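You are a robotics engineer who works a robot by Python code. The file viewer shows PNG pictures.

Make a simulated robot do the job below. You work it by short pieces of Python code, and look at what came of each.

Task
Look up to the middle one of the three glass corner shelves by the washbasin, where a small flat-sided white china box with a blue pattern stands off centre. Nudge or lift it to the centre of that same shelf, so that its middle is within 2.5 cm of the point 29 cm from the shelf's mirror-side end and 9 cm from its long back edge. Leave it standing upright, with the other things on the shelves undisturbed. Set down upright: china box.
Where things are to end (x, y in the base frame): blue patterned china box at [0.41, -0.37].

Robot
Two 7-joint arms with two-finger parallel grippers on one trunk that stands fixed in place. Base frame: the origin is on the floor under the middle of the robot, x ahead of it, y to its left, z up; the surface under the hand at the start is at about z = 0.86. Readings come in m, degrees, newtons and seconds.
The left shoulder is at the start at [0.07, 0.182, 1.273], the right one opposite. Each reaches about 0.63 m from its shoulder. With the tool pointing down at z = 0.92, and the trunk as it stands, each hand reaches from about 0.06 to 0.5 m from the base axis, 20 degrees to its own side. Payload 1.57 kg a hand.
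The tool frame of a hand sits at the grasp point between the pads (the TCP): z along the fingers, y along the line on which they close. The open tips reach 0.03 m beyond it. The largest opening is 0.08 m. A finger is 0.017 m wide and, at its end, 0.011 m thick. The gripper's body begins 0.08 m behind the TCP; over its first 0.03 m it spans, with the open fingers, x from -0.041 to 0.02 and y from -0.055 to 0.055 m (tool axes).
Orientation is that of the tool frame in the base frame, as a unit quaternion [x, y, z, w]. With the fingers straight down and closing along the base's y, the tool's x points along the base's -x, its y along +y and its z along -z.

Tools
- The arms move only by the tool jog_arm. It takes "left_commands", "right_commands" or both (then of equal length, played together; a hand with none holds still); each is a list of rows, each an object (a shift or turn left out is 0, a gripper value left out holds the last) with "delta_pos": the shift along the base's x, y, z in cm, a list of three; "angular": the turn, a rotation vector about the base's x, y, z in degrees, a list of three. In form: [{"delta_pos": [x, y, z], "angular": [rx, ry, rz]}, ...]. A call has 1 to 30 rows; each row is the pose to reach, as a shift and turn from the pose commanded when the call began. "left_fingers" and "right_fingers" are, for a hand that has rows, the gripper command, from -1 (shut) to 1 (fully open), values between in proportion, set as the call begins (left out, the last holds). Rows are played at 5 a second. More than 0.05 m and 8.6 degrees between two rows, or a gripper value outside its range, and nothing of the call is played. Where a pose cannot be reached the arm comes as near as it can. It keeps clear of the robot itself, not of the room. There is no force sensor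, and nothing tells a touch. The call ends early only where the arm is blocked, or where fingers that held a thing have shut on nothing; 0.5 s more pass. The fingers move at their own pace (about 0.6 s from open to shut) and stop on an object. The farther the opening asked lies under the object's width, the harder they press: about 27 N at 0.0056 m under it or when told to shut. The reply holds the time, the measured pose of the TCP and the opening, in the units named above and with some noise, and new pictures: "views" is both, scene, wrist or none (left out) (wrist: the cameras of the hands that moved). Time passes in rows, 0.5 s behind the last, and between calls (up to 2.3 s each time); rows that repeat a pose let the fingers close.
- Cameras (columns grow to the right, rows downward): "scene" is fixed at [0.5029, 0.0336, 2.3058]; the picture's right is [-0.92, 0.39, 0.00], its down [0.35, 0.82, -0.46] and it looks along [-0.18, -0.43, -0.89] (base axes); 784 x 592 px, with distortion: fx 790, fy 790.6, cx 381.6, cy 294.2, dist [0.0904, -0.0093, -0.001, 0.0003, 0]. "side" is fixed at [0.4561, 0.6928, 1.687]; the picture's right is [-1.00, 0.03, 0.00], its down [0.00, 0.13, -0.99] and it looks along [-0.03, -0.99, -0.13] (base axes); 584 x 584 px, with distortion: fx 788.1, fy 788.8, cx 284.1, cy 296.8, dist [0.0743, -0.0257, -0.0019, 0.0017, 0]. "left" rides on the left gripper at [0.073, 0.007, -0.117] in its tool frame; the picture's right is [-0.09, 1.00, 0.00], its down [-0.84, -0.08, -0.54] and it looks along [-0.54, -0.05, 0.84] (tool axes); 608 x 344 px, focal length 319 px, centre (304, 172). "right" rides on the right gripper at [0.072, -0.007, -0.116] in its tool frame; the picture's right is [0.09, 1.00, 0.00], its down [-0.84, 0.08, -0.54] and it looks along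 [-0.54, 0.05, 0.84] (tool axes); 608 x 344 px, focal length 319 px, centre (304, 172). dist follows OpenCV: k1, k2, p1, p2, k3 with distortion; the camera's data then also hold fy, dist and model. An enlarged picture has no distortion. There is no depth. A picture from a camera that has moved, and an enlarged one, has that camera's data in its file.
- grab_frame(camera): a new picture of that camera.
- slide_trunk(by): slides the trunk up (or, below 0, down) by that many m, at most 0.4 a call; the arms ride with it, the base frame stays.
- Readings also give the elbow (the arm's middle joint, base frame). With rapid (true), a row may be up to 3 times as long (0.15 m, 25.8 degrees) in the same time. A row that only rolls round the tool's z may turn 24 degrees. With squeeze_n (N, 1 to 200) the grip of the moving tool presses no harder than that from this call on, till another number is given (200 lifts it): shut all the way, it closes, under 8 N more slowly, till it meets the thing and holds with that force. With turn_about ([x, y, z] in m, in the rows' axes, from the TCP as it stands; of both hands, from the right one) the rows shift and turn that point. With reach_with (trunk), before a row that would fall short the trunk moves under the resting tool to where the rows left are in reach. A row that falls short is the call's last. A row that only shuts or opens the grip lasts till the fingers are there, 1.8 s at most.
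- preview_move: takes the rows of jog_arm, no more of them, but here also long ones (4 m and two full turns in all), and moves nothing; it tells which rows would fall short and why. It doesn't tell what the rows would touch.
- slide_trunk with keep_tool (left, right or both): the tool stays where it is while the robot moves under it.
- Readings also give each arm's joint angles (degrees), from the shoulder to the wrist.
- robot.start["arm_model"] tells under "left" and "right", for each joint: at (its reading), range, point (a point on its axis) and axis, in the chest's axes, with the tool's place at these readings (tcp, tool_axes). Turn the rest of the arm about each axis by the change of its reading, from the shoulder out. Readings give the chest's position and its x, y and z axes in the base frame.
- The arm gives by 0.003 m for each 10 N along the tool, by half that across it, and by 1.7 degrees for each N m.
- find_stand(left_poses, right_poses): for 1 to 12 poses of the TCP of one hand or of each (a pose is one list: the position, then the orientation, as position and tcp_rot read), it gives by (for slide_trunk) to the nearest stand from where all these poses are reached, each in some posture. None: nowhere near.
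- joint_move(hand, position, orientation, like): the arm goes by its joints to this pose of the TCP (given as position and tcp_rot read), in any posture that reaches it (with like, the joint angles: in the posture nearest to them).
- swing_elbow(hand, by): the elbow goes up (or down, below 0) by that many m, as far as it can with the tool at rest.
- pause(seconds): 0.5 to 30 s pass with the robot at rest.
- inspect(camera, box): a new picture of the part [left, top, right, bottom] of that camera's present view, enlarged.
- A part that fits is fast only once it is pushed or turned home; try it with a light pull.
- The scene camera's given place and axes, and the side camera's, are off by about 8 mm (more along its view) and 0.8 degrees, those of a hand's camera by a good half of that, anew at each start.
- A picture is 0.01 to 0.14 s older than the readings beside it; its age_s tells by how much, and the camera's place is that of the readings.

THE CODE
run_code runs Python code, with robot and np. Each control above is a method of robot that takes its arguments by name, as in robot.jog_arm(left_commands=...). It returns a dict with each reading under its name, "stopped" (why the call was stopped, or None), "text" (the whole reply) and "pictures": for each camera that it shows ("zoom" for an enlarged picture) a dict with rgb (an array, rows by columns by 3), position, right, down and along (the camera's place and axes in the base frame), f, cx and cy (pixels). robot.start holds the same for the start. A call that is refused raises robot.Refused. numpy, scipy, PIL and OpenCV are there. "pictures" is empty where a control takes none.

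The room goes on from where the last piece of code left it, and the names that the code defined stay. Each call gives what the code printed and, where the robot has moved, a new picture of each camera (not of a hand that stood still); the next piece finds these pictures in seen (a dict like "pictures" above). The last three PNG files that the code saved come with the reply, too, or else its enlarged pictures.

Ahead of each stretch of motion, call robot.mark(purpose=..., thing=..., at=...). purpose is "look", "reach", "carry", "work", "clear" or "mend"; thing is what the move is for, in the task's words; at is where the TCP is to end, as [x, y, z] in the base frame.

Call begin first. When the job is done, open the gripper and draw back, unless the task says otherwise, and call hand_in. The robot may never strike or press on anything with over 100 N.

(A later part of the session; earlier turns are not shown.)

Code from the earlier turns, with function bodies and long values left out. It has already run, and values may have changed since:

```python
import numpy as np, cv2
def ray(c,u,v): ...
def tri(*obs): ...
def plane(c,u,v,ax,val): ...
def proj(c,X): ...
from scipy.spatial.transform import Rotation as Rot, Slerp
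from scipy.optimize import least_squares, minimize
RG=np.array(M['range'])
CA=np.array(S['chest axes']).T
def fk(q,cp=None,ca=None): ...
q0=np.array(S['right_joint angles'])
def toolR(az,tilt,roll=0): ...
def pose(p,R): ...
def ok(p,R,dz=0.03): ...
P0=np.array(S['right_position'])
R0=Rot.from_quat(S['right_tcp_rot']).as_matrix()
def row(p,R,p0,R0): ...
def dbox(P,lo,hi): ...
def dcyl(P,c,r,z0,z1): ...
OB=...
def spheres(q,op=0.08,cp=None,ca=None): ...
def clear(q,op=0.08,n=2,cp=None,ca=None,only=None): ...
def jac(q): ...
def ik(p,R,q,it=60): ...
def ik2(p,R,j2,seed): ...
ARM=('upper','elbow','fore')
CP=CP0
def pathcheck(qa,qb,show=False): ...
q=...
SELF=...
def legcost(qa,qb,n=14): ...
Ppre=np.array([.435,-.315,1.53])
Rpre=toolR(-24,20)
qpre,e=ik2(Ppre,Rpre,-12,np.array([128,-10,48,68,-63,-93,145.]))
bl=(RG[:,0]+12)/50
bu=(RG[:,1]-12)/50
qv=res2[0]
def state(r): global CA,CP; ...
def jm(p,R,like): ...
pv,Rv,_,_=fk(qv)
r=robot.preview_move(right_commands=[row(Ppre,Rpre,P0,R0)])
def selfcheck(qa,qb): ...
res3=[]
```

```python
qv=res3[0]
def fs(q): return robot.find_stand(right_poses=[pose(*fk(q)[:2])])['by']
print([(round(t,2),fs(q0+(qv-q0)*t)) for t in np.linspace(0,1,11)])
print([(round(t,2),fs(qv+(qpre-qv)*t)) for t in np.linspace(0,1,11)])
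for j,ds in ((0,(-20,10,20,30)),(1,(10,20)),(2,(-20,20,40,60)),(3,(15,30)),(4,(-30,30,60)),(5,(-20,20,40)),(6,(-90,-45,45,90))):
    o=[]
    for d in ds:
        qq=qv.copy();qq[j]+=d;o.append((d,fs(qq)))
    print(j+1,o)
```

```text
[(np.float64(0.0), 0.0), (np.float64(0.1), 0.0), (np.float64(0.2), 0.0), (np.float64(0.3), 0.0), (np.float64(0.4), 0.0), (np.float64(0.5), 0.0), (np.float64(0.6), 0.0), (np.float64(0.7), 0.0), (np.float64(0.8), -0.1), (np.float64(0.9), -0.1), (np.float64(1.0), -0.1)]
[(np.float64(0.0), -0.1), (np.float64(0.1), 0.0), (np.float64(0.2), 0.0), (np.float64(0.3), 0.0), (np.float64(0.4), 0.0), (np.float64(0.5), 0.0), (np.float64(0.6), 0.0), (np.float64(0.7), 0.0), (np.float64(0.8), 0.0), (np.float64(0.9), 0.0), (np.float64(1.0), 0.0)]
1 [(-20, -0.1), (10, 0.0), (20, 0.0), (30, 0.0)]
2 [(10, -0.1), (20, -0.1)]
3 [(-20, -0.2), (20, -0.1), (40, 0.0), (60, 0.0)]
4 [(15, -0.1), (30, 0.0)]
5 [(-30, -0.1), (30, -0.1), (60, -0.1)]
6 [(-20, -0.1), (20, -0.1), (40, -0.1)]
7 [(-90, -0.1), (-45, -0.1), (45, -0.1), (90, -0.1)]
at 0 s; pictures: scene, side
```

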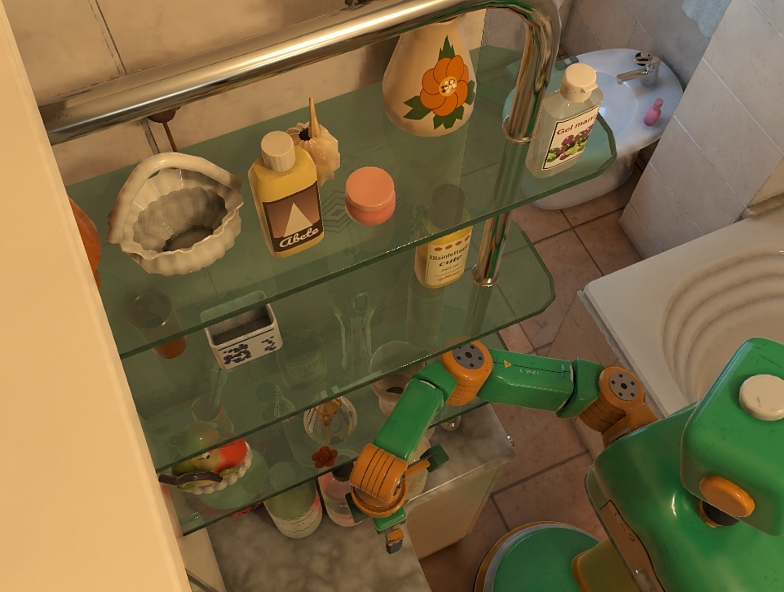

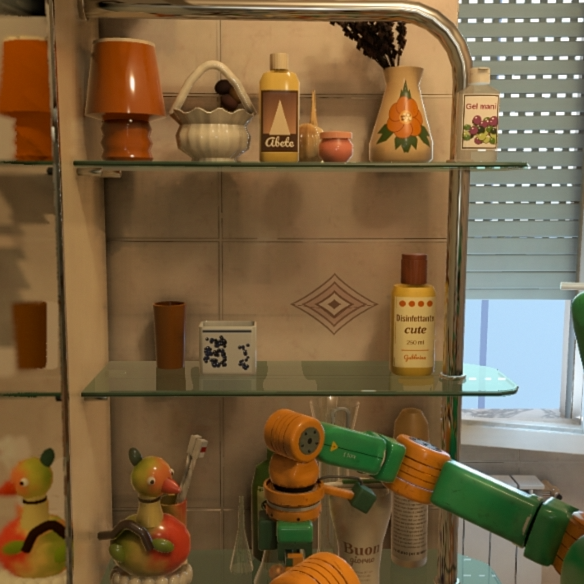

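```python
bl[1]=0/50;bu[1]=10/50;bl[3]=56/50
res3=[]
for s in ([72,5,-73,63,-77,-60,42],[60,5,-40,67,-97,-26,46]):
    o=minimize(lambda q:legcost(q0,q*50)+legcost(q*50,qpre)+500*max(0,1.235-fk(q*50)[2][5][2])**2,np.array(s)/50,bounds=list(zip(bl,bu)),method='L-BFGS-B',options={'maxiter':60,'eps':1e-4})
    qq=o.x*50;res3.append(qq);print(round(o.fun,3),qq.round(0),fk(qq)[0].round(3),pathcheck(q0,qq),pathcheck(qq,qpre),selfcheck(q0,qq),selfcheck(qq,qpre),fs(qq))
pathcheck(q0,res3[0],True);pathcheck(res3[0],qpre,True)
```

```text
1.696 [  60.    0.  -40.   62. -109.  -25.   76.] [ 0.583 -0.01   1.371] (np.float64(0.122), np.float64(0.069), ((0.007, 'lowthings', 'elbow'), np.float64(0.04))) (np.float64(0.083), np.float64(-0.01), ((0.039, 'top', 'cam'), np.float64(1.0))) {'head': np.float64(0.146), 'chest': np.float64(0.031), 'left': np.float64(0.032)} {'head': np.float64(0.019), 'chest': np.float64(0.019), 'left': np.float64(0.093)} 0.0
1.698 [ 65.   5. -53.  63. -94. -34.  63.] [ 0.578 -0.007  1.373] (np.float64(0.123), np.float64(0.068), ((0.007, 'lowthings', 'elbow'), np.float64(0.04))) (np.float64(0.092), np.float64(-0.007), ((0.039, 'top', 'cam'), np.float64(1.0))) {'head': np.float64(0.146), 'chest': np.float64(0.037), 'left': np.float64(0.032)} {'head': np.float64(0.019), 'chest': np.float64(0.019), 'left': np.float64(0.089)} 0.0
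0.0 [ 0.415 -0.183  1.202] wrist [ 0.415 -0.183  1.412] elb [ 0.256 -0.283  1.335] [(0.003, 'lowthings', 'elbow'), (0.034, 'mid', 'fore')]
0.04 [ 0.432 -0.162  1.197] wrist [ 0.418 -0.177  1.406] elb [ 0.26  -0.279  1.33 ] [(0.007, 'lowthings', 'elbow'), (0.041, 'pole', 'elbow')]
0.08 [ 0.448 -0.141  1.194] wrist [ 0.42 -0.17  1.4 ] elb [ 0.263 -0.274  1.325] [(0.011, 'lowthings', 'elbow'), (0.046, 'pole', 'elbow')]
0.12 [ 0.463 -0.12   1.193] wrist [ 0.423 -0.163  1.394] elb [ 0.267 -0.27   1.32 ] [(0.015, 'lowthings', 'elbow'), (0.052, 'pole', 'elbow')]
0.16 [ 0.477 -0.098  1.193] wrist [ 0.425 -0.157  1.388] elb [ 0.27  -0.265  1.314] [(0.019, 'lowthings', 'elbow'), (0.057, 'pole', 'elbow')]
0.2 [ 0.489 -0.077  1.195] wrist [ 0.427 -0.151  1.381] elb [ 0.273 -0.261  1.309] [(0.024, 'lowthings', 'elbow'), (0.062, 'pole', 'elbow')]
0.24 [ 0.501 -0.056  1.199] wrist [ 0.429 -0.144  1.375] elb [ 0.275 -0.256  1.303] [(0.028, 'lowthings', 'elbow'), (0.065, 'low', 'elbow')]
0.28 [ 0.512 -0.036  1.204] wrist [ 0.43  -0.139  1.368] elb [ 0.278 -0.251  1.297] [(0.032, 'lowthings', 'elbow'), (0.061, 'low', 'elbow')]
0.32 [ 0.522 -0.017  1.211] wrist [ 0.432 -0.133  1.362] elb [ 0.28  -0.247  1.29 ] [(0.036, 'lowthings', 'elbow'), (0.057, 'low', 'elbow')]
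0.36 [5.30e-01 1.00e-03 1.22e+00] wrist [ 0.433 -0.127  1.355] elb [ 0.282 -0.242  1.284] [(0.04, 'lowthings', 'elbow'), (0.053, 'low', 'elbow')]
0.4 [0.538 0.017 1.229] wrist [ 0.434 -0.122  1.348] elb [ 0.283 -0.238  1.278] [(0.044, 'lowthings', 'elbow'), (0.05, 'low', 'elbow')]
0.44 [0.545 0.031 1.24 ] wrist [ 0.435 -0.117  1.341] elb [ 0.284 -0.233  1.271] [(0.048, 'low', 'elbow'), (0.049, 'lowthings', 'elbow')]
0.48 [0.552 0.043 1.252] wrist [ 0.436 -0.112  1.334] elb [ 0.285 -0.228  1.264] [(0.046, 'low', 'elbow'), (0.053, 'lowthings', 'elbow')]
0.52 [0.557 0.053 1.264] wrist [ 0.436 -0.107  1.327] elb [ 0.286 -0.224  1.258] [(0.045, 'low', 'elbow'), (0.057, 'lowthings', 'elbow')]
0.56 [0.562 0.061 1.277] wrist [ 0.437 -0.102  1.32 ] elb [ 0.286 -0.219  1.251] [(0.045, 'low', 'elbow'), (0.054, 'wall', 'finger')]
0.6 [0.567 0.066 1.29 ] wrist [ 0.437 -0.098  1.312] elb [ 0.286 -0.215  1.244] [(0.046, 'low', 'elbow'), (0.05, 'wall', 'finger')]
0.64 [0.571 0.069 1.303] wrist [ 0.437 -0.093  1.305] elb [ 0.286 -0.21   1.238] [(0.047, 'low', 'upper'), (0.047, 'wall', 'finger')]
0.68 [0.574 0.069 1.315] wrist [ 0.437 -0.089  1.297] elb [ 0.285 -0.205  1.231] [(0.045, 'wall', 'finger'), (0.046, 'low', 'elbow')]
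0.72 [0.577 0.067 1.327] wrist [ 0.437 -0.085  1.29 ] elb [ 0.284 -0.201  1.224] [(0.043, 'wall', 'finger'), (0.045, 'low', 'elbow')]
0.76 [0.58  0.062 1.338] wrist [ 0.437 -0.081  1.282] elb [ 0.283 -0.196  1.218] [(0.042, 'wall', 'finger'), (0.045, 'low', 'elbow')]
0.8 [0.582 0.055 1.348] wrist [ 0.437 -0.078  1.274] elb [ 0.281 -0.191  1.211] [(0.042, 'wall', 'finger'), (0.046, 'low', 'elbow')]
0.84 [0.583 0.046 1.356] wrist [ 0.436 -0.074  1.267] elb [ 0.279 -0.187  1.204] [(0.042, 'wall', 'finger'), (0.048, 'low', 'elbow')]
0.88 [0.584 0.034 1.362] wrist [ 0.435 -0.071  1.259] elb [ 0.277 -0.182  1.198] [(0.043, 'wall', 'finger'), (0.05, 'low', 'elbow')]
0.92 [0.585 0.021 1.367] wrist [ 0.434 -0.067  1.251] elb [ 0.275 -0.178  1.192] [(0.045, 'wall', 'finger'), (0.053, 'low', 'elbow')]
0.96 [0.584 0.006 1.37 ] wrist [ 0.433 -0.064  1.243] elb [ 0.272 -0.173  1.185] [(0.047, 'wall', 'finger'), (0.057, 'low', 'elbow')]
1.0 [ 0.583 -0.01   1.371] wrist [ 0.432 -0.061  1.234] elb [ 0.269 -0.169  1.179] [(0.05, 'wall', 'finger'), (0.061, 'low', 'elbow')]
0.0 [ 0.583 -0.01   1.371] wrist [ 0.432 -0.061  1.234] elb [ 0.269 -0.169  1.179] [(0.05, 'wall', 'finger'), (0.061, 'low', 'elbow')]
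0.04 [ 0.58  -0.036  1.407] wrist [ 0.435 -0.067  1.258] elb [ 0.273 -0.168  1.189] [(0.053, 'wall', 'finger'), (0.061, 'low', 'elbow')]
0.08 [ 0.574 -0.063  1.44 ] wrist [ 0.437 -0.073  1.281] elb [ 0.277 -0.167  1.2  ] [(0.059, 'wall', 'finger'), (0.063, 'low', 'elbow')]
0.12 [ 0.566 -0.091  1.47 ] wrist [ 0.438 -0.079  1.304] elb [ 0.28  -0.166  1.21 ] [(0.065, 'low', 'elbow'), (0.068, 'wall', 'finger')]
0.16 [ 0.556 -0.119  1.495] wrist [ 0.437 -0.085  1.326] elb [ 0.283 -0.166  1.221] [(0.069, 'low', 'elbow'), (0.079, 'wall', 'finger')]
0.2 [ 0.545 -0.147  1.518] wrist [ 0.434 -0.092  1.348] elb [ 0.286 -0.165  1.231] [(0.073, 'low', 'elbow'), (0.092, 'wall', 'finger')]
0.24 [ 0.533 -0.175  1.536] wrist [ 0.431 -0.099  1.369] elb [ 0.287 -0.164  1.242] [(0.078, 'low', 'elbow'), (0.08, 'mid', 'carr')]
0.28 [ 0.52  -0.202  1.551] wrist [ 0.426 -0.106  1.389] elb [ 0.288 -0.164  1.252] [(0.067, 'mid', 'carr'), (0.083, 'low', 'elbow')]
0.32 [ 0.508 -0.228  1.562] wrist [ 0.421 -0.113  1.409] elb [ 0.289 -0.163  1.263] [(0.057, 'mid', 'carr'), (0.09, 'low', 'elbow')]
0.36 [ 0.495 -0.252  1.57 ] wrist [ 0.414 -0.121  1.428] elb [ 0.289 -0.162  1.274] [(0.05, 'mid', 'carr'), (0.092, 'lowthings', 'carr')]
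0.4 [ 0.484 -0.275  1.575] wrist [ 0.407 -0.129  1.446] elb [ 0.289 -0.162  1.284] [(0.046, 'mid', 'carr'), (0.08, 'top', 'finger')]
0.44 [ 0.473 -0.296  1.577] wrist [ 0.399 -0.136  1.462] elb [ 0.288 -0.161  1.294] [(0.045, 'mid', 'carr'), (0.074, 'top', 'finger')]
0.48 [ 0.464 -0.314  1.577] wrist [ 0.39  -0.144  1.478] elb [ 0.287 -0.16   1.305] [(0.046, 'mid', 'carr'), (0.073, 'top', 'finger')]
0.52 [ 0.455 -0.331  1.574] wrist [ 0.381 -0.152  1.493] elb [ 0.285 -0.16   1.315] [(0.047, 'mid', 'carr'), (0.073, 'lowthings', 'carr')]
0.56 [ 0.449 -0.344  1.571] wrist [ 0.371 -0.16   1.507] elb [ 0.282 -0.159  1.325] [(0.05, 'mid', 'carr'), (0.072, 'lowthings', 'carr')]
0.6 [ 0.443 -0.355  1.566] wrist [ 0.36  -0.167  1.52 ] elb [ 0.28  -0.159  1.335] [(0.053, 'mid', 'carr'), (0.072, 'lowthings', 'carr')]
0.64 [ 0.439 -0.363  1.56 ] wrist [ 0.35  -0.175  1.532] elb [ 0.277 -0.158  1.344] [(0.055, 'mid', 'carr'), (0.073, 'lowthings', 'carr')]
0.68 [ 0.437 -0.368  1.554] wrist [ 0.339 -0.183  1.543] elb [ 0.273 -0.157  1.353] [(0.059, 'mid', 'carr'), (0.074, 'lowthings', 'finger')]
0.72 [ 0.435 -0.371  1.548] wrist [ 0.328 -0.19   1.554] elb [ 0.269 -0.157  1.363] [(0.062, 'mid', 'finger'), (0.073, 'lowthings', 'finger')]
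0.76 [ 0.435 -0.37   1.542] wrist [ 0.318 -0.197  1.563] elb [ 0.265 -0.156  1.371] [(0.058, 'mid', 'finger'), (0.069, 'lowthings', 'finger')]
0.8 [ 0.435 -0.367  1.537] wrist [ 0.307 -0.204  1.571] elb [ 0.26  -0.156  1.38 ] [(0.057, 'mid', 'finger'), (0.068, 'lowthings', 'finger')]
0.84 [ 0.436 -0.361  1.533] wrist [ 0.296 -0.211  1.579] elb [ 0.255 -0.155  1.388] [(0.057, 'mid', 'finger'), (0.068, 'lowthings', 'finger')]
0.88 [ 0.436 -0.353  1.531] wrist [ 0.285 -0.217  1.586] elb [ 0.25  -0.154  1.396] [(0.058, 'mid', 'finger'), (0.059, 'top', 'cam')]
0.92 [ 0.436 -0.342  1.529] wrist [ 0.275 -0.223  1.592] elb [ 0.244 -0.153  1.404] [(0.051, 'top', 'cam'), (0.061, 'mid', 'finger')]
0.96 [ 0.436 -0.329  1.529] wrist [ 0.265 -0.229  1.597] elb [ 0.238 -0.152  1.411] [(0.044, 'top', 'cam'), (0.066, 'mid', 'finger')]
1.0 [ 0.435 -0.315  1.53 ] wrist [ 0.255 -0.235  1.602] elb [ 0.232 -0.152  1.418] [(0.039, 'top', 'cam'), (0.07, 'bottle', 'carr')]
at 0 s; pictures: scene, side
```

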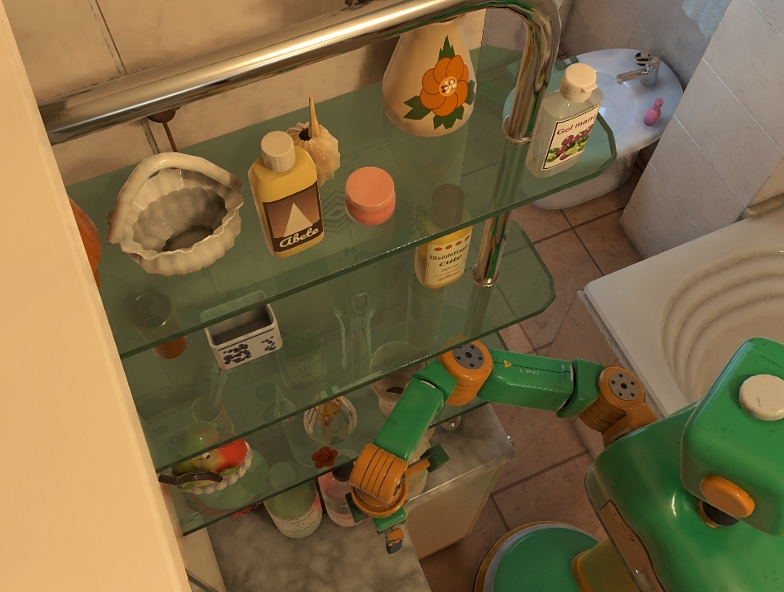

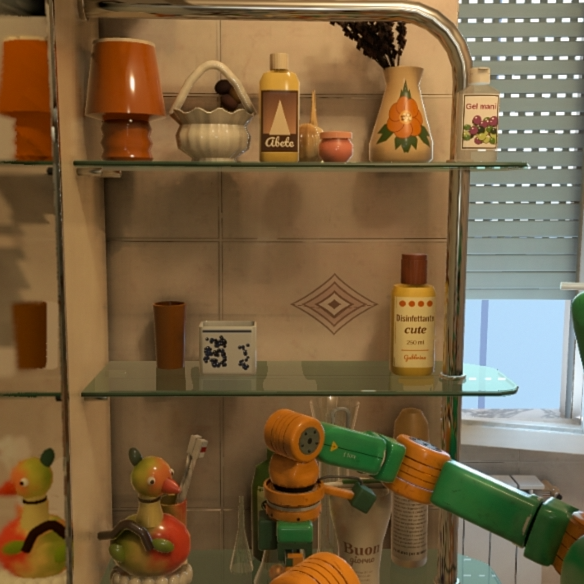

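```python
qv=res3[0];pv,Rv,_,_=fk(qv)
robot.mark(purpose='reach',thing='blue patterned china box',at=[0.461,-0.377,1.50])
r=jm(pv,Rv,qv);q,p,R=state(r)
OB['box']=lambda P:dbox(P,[.4625,-.41,1.44],[.541,-.358,1.508])
print(pathcheck(q,qpre))
```

```text
Traceback (most recent call last):
  File "code17", line 3, in <module>
    r=jm(pv,Rv,qv);q,p,R=state(r)
  File "code12", line 8, in jm
    return robot.joint_move(hand='right',position=[float(v) for v in p],orientation=[float(v) for v in Rot.from_matrix(R).as_quat()],like=[float(v) for v in like])
           ~~~~~~~~~~~~~~~~^^^^^^^^^^^^^^^^^^^^^^^^^^^^^^^^^^^^^^^^^^^^^^^^^^^^^^^^^^^^^^^^^^^^^^^^^^^^^^^^^^^^^^^^^^^^^^^^^^^^^^^^^^^^^^^^^^^^^^^^^^^^^^^^^^^^^^^^
Refused: it found no way there; nothing moved
at 0 s; pictures: scene, side
```

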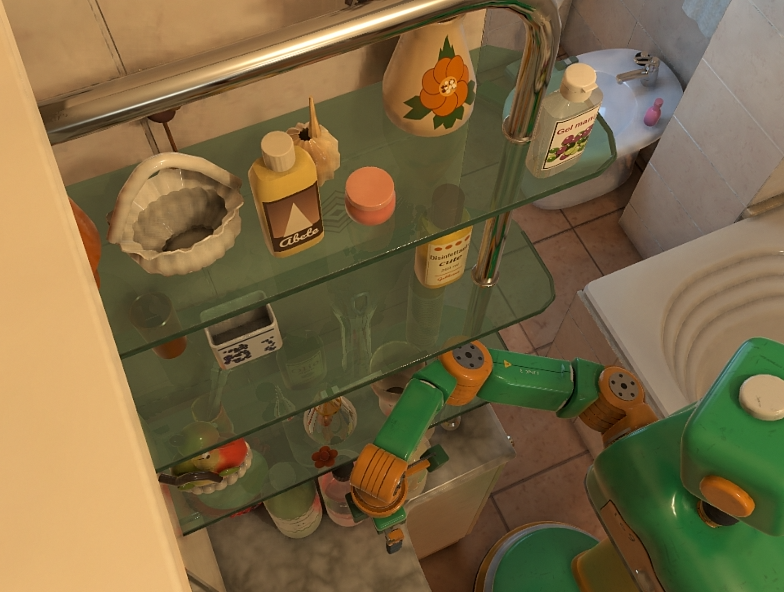

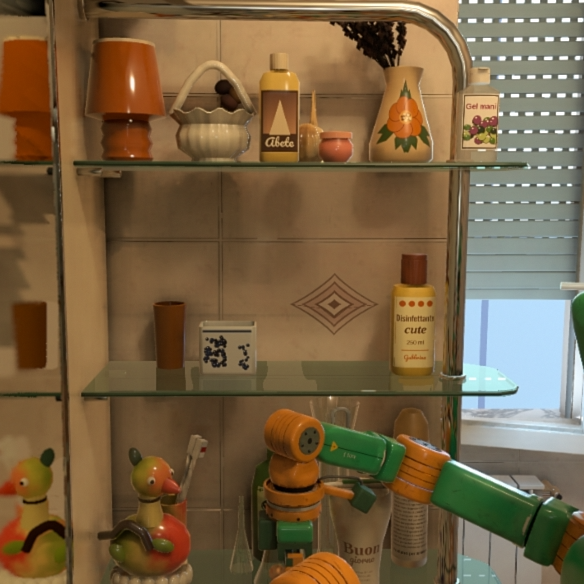

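```python
OB['box']=lambda P:dbox(P,[.4625,-.41,1.44],[.541,-.358,1.508])
off=P0-fk(q0)[0]
def qrows(qs): return [row(fk(q)[0]+off,fk(q)[1],P0,R0) for q in qs]
l1=[q0+(qv-q0)*t for t in np.linspace(0,1,15)[1:]];l2=[qv+(qpre-qv)*t for t in np.linspace(0,1,9)[1:]]
print(robot.preview_move(right_commands=qrows(l1))['text'])
print(robot.preview_move(right_commands=qrows(l1+l2))['text'])
def probe7(rows,pe,Re,p0,R0,sgn=1,step=40,n=4):
    ex=[row(pe,Re@Rot.from_euler('z',sgn*step*(k+1),degrees=True).as_matrix(),p0,R0) for k in range(n)]
    return robot.preview_move(right_commands=rows+ex)['text']
print(probe7(qrows(l1),pv+off,Rv,P0,R0,1,40,8))
```

```text
right hand would fall short: row 11 (row 11: the arm is stretched; short by 0.022 m and 321.0 degrees; another posture of the arm reaches the last pose; with reach_with the robot looks for a place from which the rows are in reach)
right hand would fall short: row 11, 20 (row 11: the arm is stretched; short by 0.022 m and 321.0 degrees; another posture of the arm reaches the last pose; with reach_with the robot looks for a place from which the rows are in reach)
right hand would fall short: row 11, 17, 18, 19, 20, 21, 22 (row 11: the arm is stretched; short by 0.022 m and 321.0 degrees; another posture of the arm reaches the last pose; with reach_with the robot looks for a place from which the rows are in reach)
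at 0 s; pictures: scene, side
```

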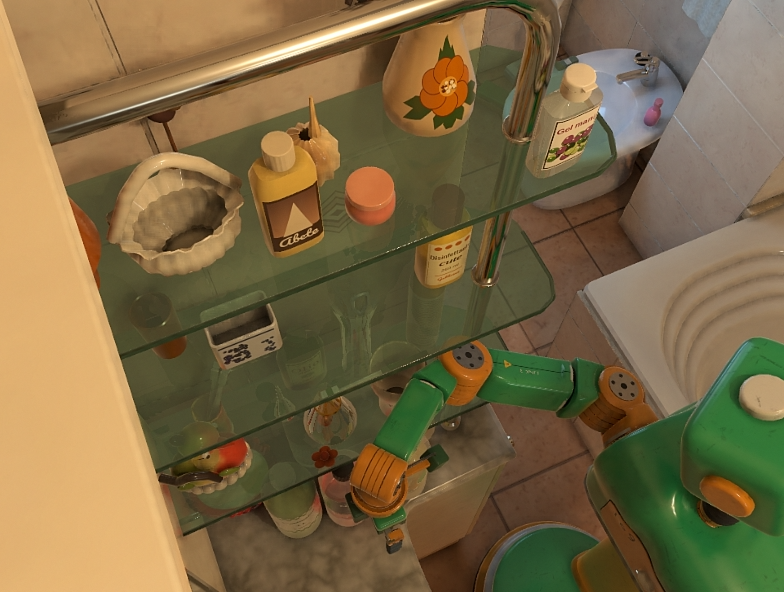

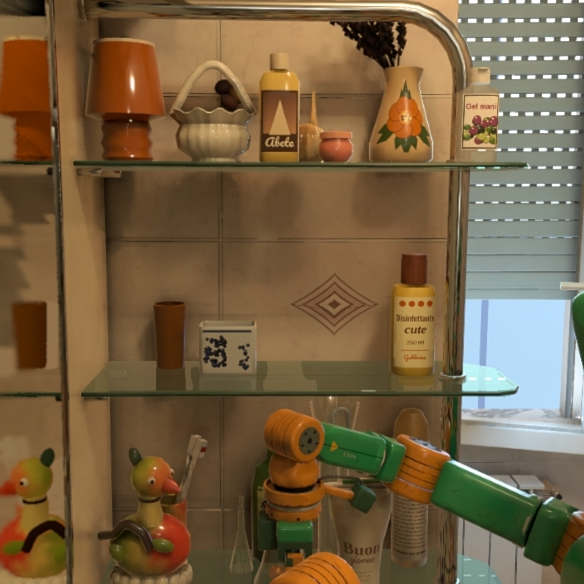

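```python
def mkrows(poses,p0,R0):
    out=[];prev=np.zeros(3)
    for p,R in poses:
        v=Rot.from_matrix(R@R0.T).as_rotvec(degrees=True);n=np.linalg.norm(v)
        if n>1e-6: v=min((v,v-360*v/n,v+360*v/n),key=lambda w:np.linalg.norm(w-prev))
        prev=v;out.append({'delta_pos':[float(x) for x in (np.array(p)-p0)*100],'angular':[float(x) for x in v]})
    return out
def qposes(qs): return [(fk(q)[0]+off,fk(q)[1]) for q in qs]
def prev(poses,p0=None,R0_=None): return robot.preview_move(right_commands=mkrows(poses,P0 if p0 is None else p0,R0 if R0_ is None else R0_))['text']
def rollp(poses,angs): return poses+[(poses[-1][0],poses[-1][1]@Rot.from_euler('z',a_,degrees=True).as_matrix()) for a_ in angs]
print(prev(qposes(l1)))
print(prev(qposes(l1+l2)))
print(prev(rollp(qposes(l1),[30,60,90,120,150,180,210,240])))
print(prev(rollp(qposes(l1+l2),[10,20,30,40,60,90,120,150])))
```

```text
every row is in reach
every row is in reach
every row is in reach
every row is in reach
at 0 s; pictures: scene, side
```

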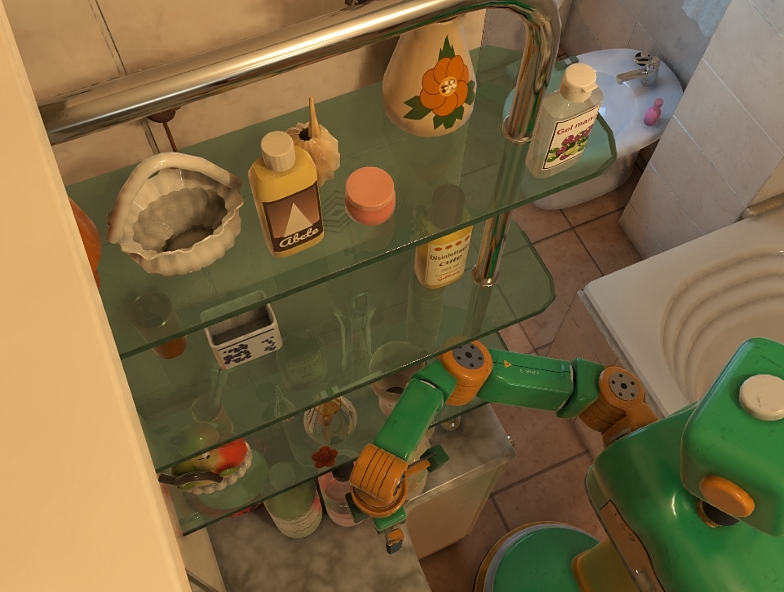

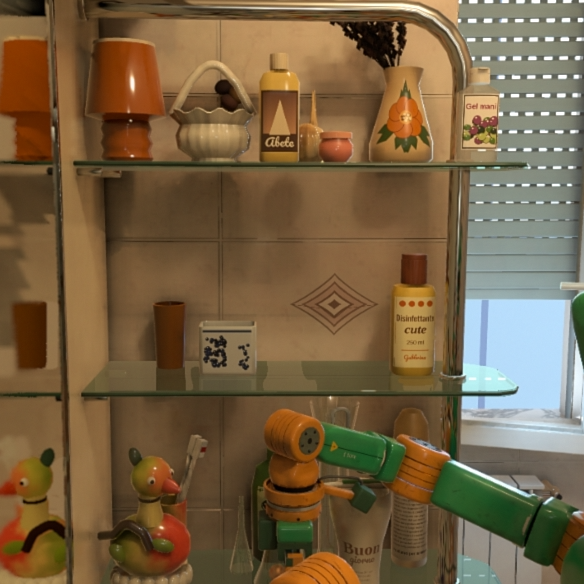

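```python
from scipy.special import comb
qA,e=ik2(Ppre,Rpre,-10,np.array([128,-10,40,63,119,96,-25.]));print(qA.round(0),e)
def bez(C,ts):
    n=len(C)-1;return np.array([sum(comb(n,k)*t**k*(1-t)**(n-k)*C[k] for k in range(n+1)) for t in ts])
def bcost(x):
    qs=bez([q0,x[:7]*50,x[7:14]*50,x[14:]*50,qA],np.linspace(0,1,20));pen=0;ps=[];Rs=[]
    for q in qs:
        P,r,nm=spheres(q);p,R,pp,_=fk(q);ps.append(p);Rs.append(R)
        for k,f in OB.items(): pen+=max(0,(.02 if k=='box' else .045)-(f(P[19:])-r[19:]).min())**2
        for k,f in SELF.items(): pen+=max(0,.035-(f(P[8:])-r[8:]).min())**2
        pen+=(max(0,30-q[5])/500)**2+(max(0,56-q[3])/500)**2+(max(0,-12-q[1])/500)**2+max(0,1.24-pp[5][2])**2+(max(0,q[5]-111.4)/500)**2
    rot=sum(Rot.from_matrix(Rs[i+1]@Rs[i].T).magnitude() for i in range(len(Rs)-1))
    return np.linalg.norm(np.diff(ps,axis=0),axis=1).sum()+.1*rot+300*pen+.15*(np.radians(np.diff(qs,axis=0))**2).sum()
x0=np.r_[[80,10,-60,70,-70,40,-100],[50,-10,-20,70,0,0,-70],[100,-10,10,63,100,50,-50]]/50
o=minimize(bcost,x0,method='L-BFGS-B',options={'maxiter':60,'eps':1e-4});print(o.fun)
QS=bez([q0,o.x[:7]*50,o.x[7:14]*50,o.x[14:]*50,qA],np.linspace(0,1,400))
def resample(poses,dp=.04,da=8.0):
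    s=[0]
    for (p1,R1),(p2,R2) in zip(poses[:-1],poses[1:]): s.append(s[-1]+max(np.linalg.norm(p2-p1)/dp,np.degrees(Rot.from_matrix(R2@R1.T).magnitude())/da))
    n=int(np.ceil(s[-1]));idx=[int(np.argmin(np.abs(np.array(s)-v))) for v in np.linspace(0,s[-1],n+1)[1:]];return [poses[i] for i in idx],idx
path,idx=resample(qposes(QS));print(len(path),prev(path[1::2]))
def sim(poses,q,gain=0,ref=None):
    out=[];q=q.copy();ref=RG.mean(1) if ref is None else ref
    for p,R in poses:
        _,_,J=jac(q);N=np.eye(7)-np.linalg.pinv(J)@J;q=q+gain*N@(ref-q)
        q,e=ik(p-off,R,q);out.append((q.copy(),e))
    return out
sims=[sim(path,q0,0),sim(path,q0,.15),sim(path,q0,.15,q0)]
for k,i in enumerate(idx):
    print(k+1,path[k][0].round(3),QS[i].round(0),clear(QS[i],.08,1),'|',[(int(s_[k][0][1]),int(s_[k][0][4]),round(float(s_[k][1]),2),clear(s_[k][0],.08,1,only=ARM)[0][:2]) for s_ in sims])
```

```text
')] | [(34, -69, 0.0, (-0.003, 'lowthings')), (34, -71, 0.0, (-0.003, 'lowthings')), (34, -69, 0.0, (-0.003, 'lowthings'))]
3 [ 0.379 -0.14   1.197] [ 102.   35.  -77.   67.  -64.  111. -132.] [(-0.005, 'lowthings', 'elbow')] | [(34, -64, 0.0, (-0.005, 'lowthings')), (34, -67, 0.0, (-0.004, 'lowthings')), (34, -64, 0.0, (-0.005, 'lowthings'))]
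4 [ 0.367 -0.128  1.202] [ 100.   35.  -75.   66.  -58.  111. -129.] [(-0.007, 'lowthings', 'elbow')] | [(35, -58, 0.0, (-0.007, 'lowthings')), (34, -62, 0.0, (-0.006, 'lowthings')), (35, -58, 0.0, (-0.007, 'lowthings'))]
5 [ 0.355 -0.116  1.21 ] [  98.   36.  -74.   65.  -52.  111. -126.] [(-0.009, 'lowthings', 'elbow')] | [(35, -52, 0.0, (-0.009, 'lowthings')), (34, -57, 0.0, (-0.007, 'lowthings')), (35, -52, 0.0, (-0.009, 'lowthings'))]
6 [ 0.344 -0.106  1.221] [  95.   36.  -72.   65.  -46.  111. -122.] [(-0.011, 'lowthings', 'elbow')] | [(36, -46, 0.0, (-0.011, 'lowthings')), (34, -51, 0.0, (-0.009, 'lowthings')), (36, -45, 0.0, (-0.011, 'lowthings'))]
7 [ 0.335 -0.099  1.233] [  94.   36.  -70.   64.  -40.  112. -119.] [(-0.012, 'lowthings', 'elbow')] | [(36, -40, 0.0, (-0.012, 'lowthings')), (34, -46, 0.0, (-0.009, 'lowthings')), (36, -39, 0.0, (-0.012, 'lowthings'))]
8 [ 0.327 -0.093  1.248] [  91.   37.  -68.   63.  -34.  112. -115.] [(-0.013, 'lowthings', 'elbow')] | [(36, -33, 0.0, (-0.013, 'lowthings')), (34, -40, 0.0, (-0.009, 'lowthings')), (36, -33, 0.0, (-0.013, 'lowthings'))]
9 [ 0.319 -0.089  1.265] [  89.   36.  -67.   62.  -28.  112. -110.] [(-0.013, 'lowthings', 'elbow')] | [(36, -27, 0.0, (-0.013, 'lowthings')), (33, -35, 0.0, (-0.008, 'lowthings')), (36, -26, 0.0, (-0.013, 'lowthings'))]
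10 [ 0.313 -0.087  1.283] [  87.   36.  -65.   61.  -22.  112. -106.] [(-0.012, 'lowthings', 'elbow')] | [(36, -20, 0.0, (-0.012, 'lowthings')), (32, -30, 0.0, (-0.006, 'lowthings')), (36, -19, 0.0, (-0.013, 'lowthings'))]
11 [ 0.308 -0.087  1.301] [  86.   35.  -63.   61.  -15.  112. -102.] [(-0.01, 'lowthings', 'elbow')] | [(35, -14, 0.0, (-0.011, 'lowthings')), (30, -26, 0.0, (-0.001, 'lowthings')), (35, -12, 0.0, (-0.011, 'lowthings'))]
12 [ 0.305 -0.089  1.319] [ 84.  34. -62.  60.  -9. 112. -97.] [(-0.008, 'lowthings', 'elbow')] | [(34, -7, 0.0, (-0.009, 'lowthings')), (28, -22, 0.0, (0.003, 'low')), (35, -6, 0.0, (-0.009, 'lowthings'))]
13 [ 0.302 -0.093  1.338] [ 82.  33. -61.  59.  -3. 112. -92.] [(-0.004, 'lowthings', 'elbow')] | [(33, -1, 0.0, (-0.005, 'lowthings')), (25, -18, 0.0, (0.001, 'low')), (34, 0, 0.0, (-0.006, 'lowthings'))]
14 [ 0.3   -0.098  1.355] [ 81.  31. -59.  58.   3. 112. -87.] [(0.001, 'lowthings', 'elbow')] | [(32, 5, 0.0, (-0.001, 'lowthings')), (22, -14, 0.0, (0.004, 'low')), (32, 6, 0.0, (-0.001, 'lowthings'))]
15 [ 0.3   -0.104  1.373] [ 80.  29. -58.  58.   9. 112. -82.] [(0.007, 'lowthings', 'elbow')] | [(30, 11, 0.0, (0.005, 'lowthings')), (19, -10, 0.0, (0.005, 'low')), (30, 13, 0.0, (0.005, 'lowthings'))]
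16 [ 0.3   -0.112  1.39 ] [ 79.  27. -57.  57.  15. 112. -77.] [(0.01, 'low', 'elbow')] | [(28, 18, 0.0, (0.012, 'lowthings')), (16, -6, 0.0, (0.007, 'low')), (28, 19, 0.0, (0.012, 'lowthings'))]
17 [ 0.301 -0.119  1.405] [ 79.  25. -56.  57.  20. 111. -73.] [(0.012, 'low', 'elbow')] | [(26, 23, 0.0, (0.015, 'low')), (13, -3, 0.0, (0.013, 'low')), (26, 25, 0.0, (0.016, 'low'))]
18 [ 0.303 -0.128  1.42 ] [ 78.  22. -55.  56.  26. 111. -68.] [(0.018, 'low', 'elbow')] | [(23, 29, 0.0, (0.019, 'low')), (9, 0, 0.0, (0.022, 'low')), (23, 30, 0.0, (0.02, 'low'))]
19 [ 0.306 -0.137  1.435] [ 78.  19. -54.  56.  32. 111. -63.] [(0.026, 'low', 'elbow')] | [(20, 35, 0.0, (0.026, 'low')), (5, 4, 0.0, (0.034, 'low')), (20, 35, 0.0, (0.026, 'low'))]
20 [ 0.309 -0.146  1.448] [ 79.  17. -53.  56.  37. 110. -59.] [(0.035, 'low', 'elbow')] | [(17, 40, 0.0, (0.034, 'low')), (2, 7, 0.0, (0.047, 'low')), (17, 40, 0.0, (0.034, 'low'))]
21 [ 0.312 -0.155  1.46 ] [ 79.  14. -51.  56.  42. 109. -55.] [(0.045, 'low', 'elbow')] | [(15, 46, 0.0, (0.044, 'low')), (-1, 10, 0.0, (0.06, 'low')), (14, 44, 0.0, (0.044, 'low'))]
22 [ 0.317 -0.165  1.471] [ 80.  11. -50.  56.  47. 109. -52.] [(0.057, 'low', 'elbow')] | [(12, 51, 0.0, (0.055, 'low')), (-5, 13, 0.0, (0.074, 'low')), (11, 48, 0.0, (0.056, 'low'))]
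23 [ 0.322 -0.175  1.481] [ 81.   8. -48.  56.  52. 108. -48.] [(0.055, 'mid', 'finger')] | [(9, 56, 0.0, (0.066, 'low')), (-9, 16, 0.0, (0.088, 'low')), (8, 52, 0.0, (0.067, 'low'))]
24 [ 0.327 -0.185  1.49 ] [ 83.   5. -47.  56.  57. 107. -45.] [(0.05, 'mid', 'finger')] | [(6, 60, 0.0, (0.078, 'low')), (-12, 19, 0.0, (0.093, 'low')), (4, 55, 0.0, (0.076, 'low'))]
25 [ 0.333 -0.195  1.499] [ 84.   3. -44.  56.  62. 107. -42.] [(0.047, 'mid', 'finger')] | [(4, 65, 0.0, (0.089, 'low')), (-16, 23, 0.0, (0.095, 'low')), (1, 58, 0.0, (0.087, 'low'))]
26 [ 0.34  -0.206  1.506] [ 86.   0. -42.  57.  67. 106. -39.] [(0.045, 'mid', 'finger')] | [(1, 70, 0.0, (0.093, 'low')), (-19, 26, 0.0, (0.098, 'low')), (-2, 61, 0.0, (0.093, 'low'))]
27 [ 0.346 -0.216  1.512] [ 88.  -2. -39.  57.  72. 105. -37.] [(0.044, 'mid', 'finger')] | [(0, 74, 0.0, (0.094, 'low')), (-22, 30, 0.0, (0.099, 'low')), (-5, 64, 0.0, (0.095, 'low'))]
28 [ 0.354 -0.226  1.518] [ 90.  -4. -36.  57.  76. 105. -35.] [(0.044, 'mid', 'finger')] | [(-2, 79, 0.0, (0.096, 'low')), (-23, 38, 0.0, (0.099, 'low')), (-8, 66, 0.0, (0.096, 'low'))]
29 [ 0.361 -0.236  1.522] [ 92.  -6. -33.  57.  81. 104. -32.] [(0.044, 'mid', 'finger')] | [(-4, 83, 0.0, (0.097, 'low')), (-23, 47, 0.0, (0.099, 'low')), (-11, 69, 0.0, (0.098, 'low'))]
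30 [ 0.368 -0.244  1.525] [ 94.  -8. -29.  58.  85. 103. -31.] [(0.045, 'mid', 'finger')] | [(-6, 87, 0.0, (0.098, 'low')), (-23, 55, 0.0, (0.099, 'low')), (-14, 71, 0.0, (0.099, 'low'))]
31 [ 0.377 -0.254  1.528] [ 97.  -9. -25.  58.  89. 102. -29.] [(0.047, 'mid', 'finger')] | [(-7, 92, 0.0, (0.099, 'low')), (-23, 63, 0.0, (0.099, 'low')), (-16, 74, 0.0, (0.099, 'low'))]
32 [ 0.384 -0.262  1.529] [ 99. -10. -21.  59.  93. 102. -28.] [(0.048, 'mid', 'finger')] | [(-8, 96, 0.0, (0.099, 'low')), (-23, 69, 0.0, (0.099, 'low')), (-18, 77, 0.0, (0.099, 'low'))]
33 [ 0.391 -0.27   1.53 ] [102. -11. -17.  59.  97. 101. -27.] [(0.049, 'mid', 'finger')] | [(-9, 100, 0.0, (0.099, 'low')), (-23, 75, 0.0, (0.099, 'low')), (-20, 80, 0.0, (0.099, 'low'))]
34 [ 0.398 -0.277  1.53 ] [104. -12. -12.  60. 101. 101. -26.] [(0.051, 'mid', 'finger')] | [(-9, 104, 0.0, (0.099, 'low')), (-23, 80, 0.0, (0.099, 'low')), (-21, 83, 0.0, (0.099, 'low'))]
35 [ 0.405 -0.284  1.53 ] [107. -12.  -7.  60. 104. 100. -25.] [(0.051, 'mid', 'finger')] | [(-10, 108, 0.0, (0.099, 'low')), (-23, 85, 0.0, (0.099, 'low')), (-21, 86, 0.0, (0.099, 'low'))]
36 [ 0.412 -0.29   1.53 ] [110. -13.  -1.  61. 107. 100. -24.] [(0.052, 'mid', 'finger')] | [(-9, 112, 0.0, (0.098, 'mid')), (-23, 88, 0.0, (0.099, 'low')), (-22, 90, 0.0, (0.099, 'low'))]
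37 [ 0.417 -0.296  1.53 ] [112. -13.   4.  61. 110. 100. -24.] [(0.054, 'mid', 'finger')] | [(-9, 116, 0.0, (0.092, 'mid')), (-23, 91, 0.0, (0.099, 'low')), (-21, 93, 0.0, (0.099, 'low'))]
38 [ 0.422 -0.3    1.529] [115. -13.  10.  62. 113.  99. -23.] [(0.056, 'mid', 'finger')] | [(-8, 120, 0.0, (0.085, 'mid')), (-23, 93, 0.0, (0.099, 'low')), (-21, 97, 0.0, (0.099, 'low'))]
39 [ 0.427 -0.305  1.528] [118. -12.  16.  62. 116.  99. -23.] [(0.05, 'box', 'finger')] | [(-7, 124, 0.0, (0.078, 'mid')), (-22, 96, 0.0, (0.099, 'low')), (-20, 100, 0.0, (0.099, 'low'))]
40 [ 0.431 -0.309  1.528] [121. -12.  23.  63. 119.  99. -23.] [(0.039, 'box', 'finger')] | [(-6, 128, 0.0, (0.07, 'mid')), (-21, 99, 0.0, (0.099, 'low')), (-18, 104, 0.0, (0.099, 'low'))]
41 [ 0.434 -0.312  1.528] [123. -11.  29.  63. 121.  99. -23.] [(0.03, 'box', 'finger')] | [(-5, 131, 0.0, (0.063, 'mid')), (-19, 102, 0.0, (0.094, 'top')), (-17, 107, 0.0, (0.094, 'top'))]
42 [ 0.437 -0.314  1.528] [126. -10.  35.  63. 123.  99. -23.] [(0.022, 'box', 'finger')] | [(-3, 135, 0.0, (0.055, 'mid')), (-17, 105, 0.0, (0.082, 'top')), (-15, 110, 0.0, (0.082, 'top'))]
at 0 s; pictures: scene, side
```

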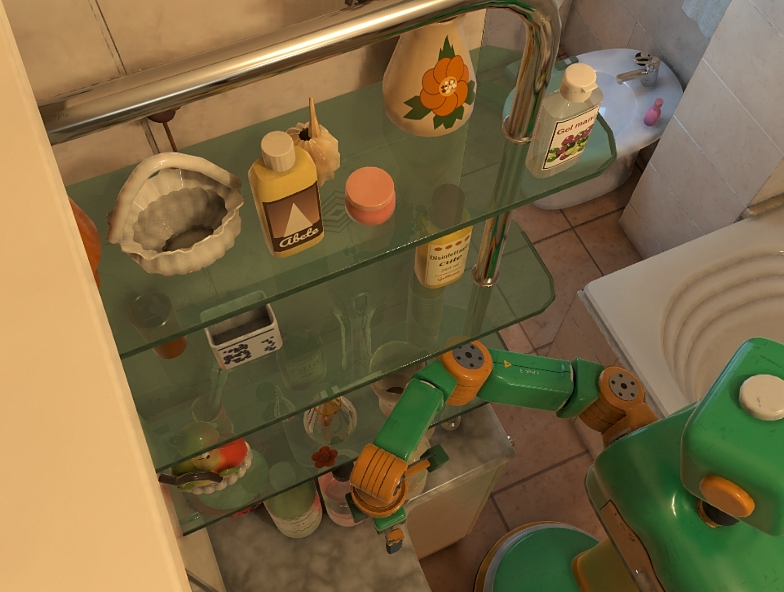

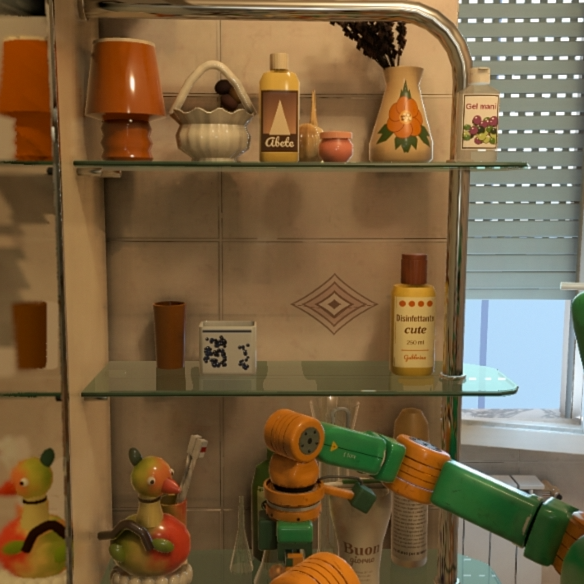

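```python
def bcost(x):
    ts=np.linspace(0,1,20);qs=bez([q0,x[:7]*50,x[7:14]*50,x[14:]*50,qA],ts);pen=0;ps=[];Rs=[]
    for t,q in zip(ts,qs):
        P,r,nm=spheres(q);p,R,pp,_=fk(q);ps.append(p);Rs.append(R)
        for k,f in OB.items():
            d=f(P)-r;pen+=max(0,(.02 if k=='box' else .05)-d[19:].min())**2+max(0,min(.06,.003+.25*t)-d[:19].min())**2
        for k,f in SELF.items(): pen+=max(0,.035-(f(P[8:])-r[8:]).min())**2
        pen+=(max(0,45-q[5])/500)**2+(max(0,60-q[3])/500)**2+(max(0,-12-q[1])/500)**2+max(0,1.35-pp[5][2])**2+(max(0,q[5]-(111.4-12*t-25*np.sin(np.pi*t)))/500)**2
        if t<.6: pen+=max(0,-.184+min(.1,.4*t)-pp[5][1])**2
    rot=sum(Rot.from_matrix(Rs[i+1]@Rs[i].T).magnitude() for i in range(len(Rs)-1))
    return np.linalg.norm(np.diff(ps,axis=0),axis=1).sum()+.1*rot+300*pen+.15*(np.radians(np.diff(qs,axis=0))**2).sum()
x0=np.r_[[100,0,-70,65,-70,80,-110],[70,0,-50,60,20,60,-70],[100,-15,-20,60,90,80,-40]]/50
o=minimize(bcost,x0,method='L-BFGS-B',options={'maxiter':60,'eps':1e-4});print(o.fun)
QS=bez([q0,o.x[:7]*50,o.x[7:14]*50,o.x[14:]*50,qA],np.linspace(0,1,1200))
path,idx=resample(qposes(QS),.04,8.2);print(len(path),prev(path[1::2]))
sims=[sim(path,q0,0),sim(path,q0,.15),sim(path,q0,.15,q0)]
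for k,i in list(enumerate(idx))[1::2]:
    print(k+1,path[k][0].round(3),QS[i].round(0),'w',fk(QS[i])[2][5].round(2),clear(QS[i],.08,1),'|',[(int(s_[k][0][1]),clear(s_[k][0],.08,1,only=ARM)[0][0]) for s_ in sims], {k_:round(float((f(spheres(QS[i])[0][8:])-spheres(QS[i])[1][8:]).min()),2) for k_,f in SELF.items()}.values())
```

```text
1.7653606357229288
43 every row is in reach
2 [ 0.391 -0.121  1.201] [ 105.   30.  -78.   68.  -68.  109. -137.] w [ 0.42 -0.17  1.4 ] [(0.012, 'lowthings', 'elbow')] | [(29, 0.012), (29, 0.012), (29, 0.012)] dict_values([0.17, 0.16, 0.16])
4 [ 0.36  -0.065  1.217] [ 101.   27.  -74.   67.  -55.  106. -132.] w [ 0.42 -0.16  1.4 ] [(0.021, 'lowthings', 'elbow')] | [(26, 0.022), (25, 0.024), (26, 0.022)] dict_values([0.15, 0.14, 0.11])
6 [ 0.328 -0.022  1.245] [  98.   24.  -71.   66.  -43.  103. -127.] w [ 0.43 -0.14  1.39] [(0.031, 'lowthings', 'elbow')] | [(23, 0.032), (21, 0.036), (23, 0.032)] dict_values([0.14, 0.14, 0.07])
8 [0.299 0.006 1.283] [  94.   21.  -67.   66.  -31.  101. -122.] w [ 0.43 -0.13  1.38] [(0.04, 'lowthings', 'elbow')] | [(20, 0.042), (16, 0.051), (20, 0.042)] dict_values([0.13, 0.11, 0.04])
10 [0.276 0.021 1.328] [  91.   18.  -63.   65.  -19.   97. -116.] w [ 0.43 -0.12  1.37] [(0.05, 'lowthings', 'elbow')] | [(16, 0.053), (11, 0.059), (17, 0.052)] dict_values([0.11, 0.07, 0.03])
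12 [0.263 0.022 1.376] [  88.   15.  -59.   65.   -8.   94. -111.] w [ 0.43 -0.1   1.36] [(0.06, 'low', 'elbow')] | [(13, 0.059), (6, 0.059), (13, 0.059)] dict_values([0.08, 0.05, 0.03])
14 [0.259 0.01  1.422] [  85.   12.  -55.   66.    3.   91. -105.] w [ 0.43 -0.09  1.35] [(0.062, 'low', 'elbow')] | [(10, 0.063), (0, 0.066), (10, 0.063)] dict_values([0.04, 0.06, 0.05])
16 [ 0.265 -0.012  1.463] [ 82.   8. -51.  66.  13.  89. -99.] w [ 0.42 -0.08  1.35] [(0.068, 'low', 'elbow')] | [(7, 0.067), (-4, 0.077), (7, 0.067)] dict_values([0.03, 0.11, 0.09])
18 [ 0.279 -0.042  1.497] [ 80.   5. -47.  66.  24.  86. -92.] w [ 0.42 -0.07  1.35] [(0.07, 'low', 'elbow')] | [(4, 0.07), (-9, 0.091), (4, 0.07)] dict_values([0.04, 0.11, 0.11])
20 [ 0.299 -0.079  1.523] [ 79.   2. -43.  67.  34.  84. -85.] w [ 0.42 -0.06  1.35] [(0.075, 'low', 'elbow')] | [(0, 0.076), (-14, 0.093), (1, 0.076)] dict_values([0.07, 0.1, 0.12])
22 [ 0.322 -0.117  1.54 ] [ 78.  -1. -38.  67.  44.  82. -78.] w [ 0.41 -0.06  1.36] [(0.083, 'low', 'elbow')] | [(-2, 0.084), (-18, 0.095), (-2, 0.084)] dict_values([0.11, 0.1, 0.12])
24 [ 0.346 -0.155  1.549] [ 79.  -4. -33.  67.  54.  81. -71.] w [ 0.41 -0.05  1.38] [(0.091, 'low', 'elbow')] | [(-5, 0.092), (-23, 0.098), (-5, 0.092)] dict_values([0.15, 0.09, 0.12])
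26 [ 0.367 -0.192  1.552] [ 81.  -6. -28.  68.  64.  80. -65.] w [ 0.4  -0.05  1.4 ] [(0.084, 'mid', 'finger')] | [(-8, 0.094), (-23, 0.099), (-9, 0.094)] dict_values([0.16, 0.09, 0.12])
28 [ 0.386 -0.225  1.552] [ 84.  -8. -23.  68.  73.  81. -58.] w [ 0.39 -0.06  1.42] [(0.066, 'mid', 'finger')] | [(-10, 0.096), (-23, 0.099), (-12, 0.096)] dict_values([0.16, 0.09, 0.12])
30 [ 0.401 -0.253  1.548] [ 88. -10. -17.  67.  82.  82. -52.] w [ 0.38 -0.07  1.45] [(0.055, 'mid', 'finger')] | [(-13, 0.098), (-23, 0.099), (-15, 0.099)] dict_values([0.15, 0.09, 0.13])
32 [ 0.414 -0.276  1.544] [ 93. -12. -11.  67.  90.  83. -47.] w [ 0.37 -0.08  1.48] [(0.049, 'box', 'finger')] | [(-15, 0.099), (-23, 0.099), (-18, 0.099)] dict_values([0.13, 0.08, 0.15])
34 [ 0.423 -0.293  1.539] [ 98. -12.  -4.  67.  98.  86. -41.] w [ 0.35 -0.1   1.51] [(0.039, 'box', 'finger')] | [(-16, 0.099), (-23, 0.099), (-20, 0.099)] dict_values([0.11, 0.08, 0.17])
36 [ 0.431 -0.305  1.536] [104. -13.   3.  66. 105.  88. -37.] w [ 0.33 -0.12  1.54] [(0.039, 'box', 'finger')] | [(-16, 0.099), (-23, 0.099), (-21, 0.099)] dict_values([0.09, 0.07, 0.18])
38 [ 0.435 -0.312  1.533] [110. -13.  11.  65. 112.  91. -32.] w [ 0.31 -0.15  1.56] [(0.044, 'box', 'finger')] | [(-16, 0.099), (-23, 0.099), (-20, 0.099)] dict_values([0.07, 0.07, 0.19])
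40 [ 0.438 -0.315  1.531] [117. -12.  20.  64. 117.  94. -28.] w [ 0.29 -0.18  1.58] [(0.042, 'box', 'finger')] | [(-15, 0.099), (-22, 0.099), (-19, 0.099)] dict_values([0.05, 0.06, 0.19])
42 [ 0.438 -0.315  1.529] [123. -11.  30.  64. 122.  97. -25.] w [ 0.26 -0.22  1.6 ] [(0.028, 'box', 'finger')] | [(-12, 0.086), (-19, 0.094), (-17, 0.094)] dict_values([0.03, 0.06, 0.2])
at 0 s; pictures: scene, side
```

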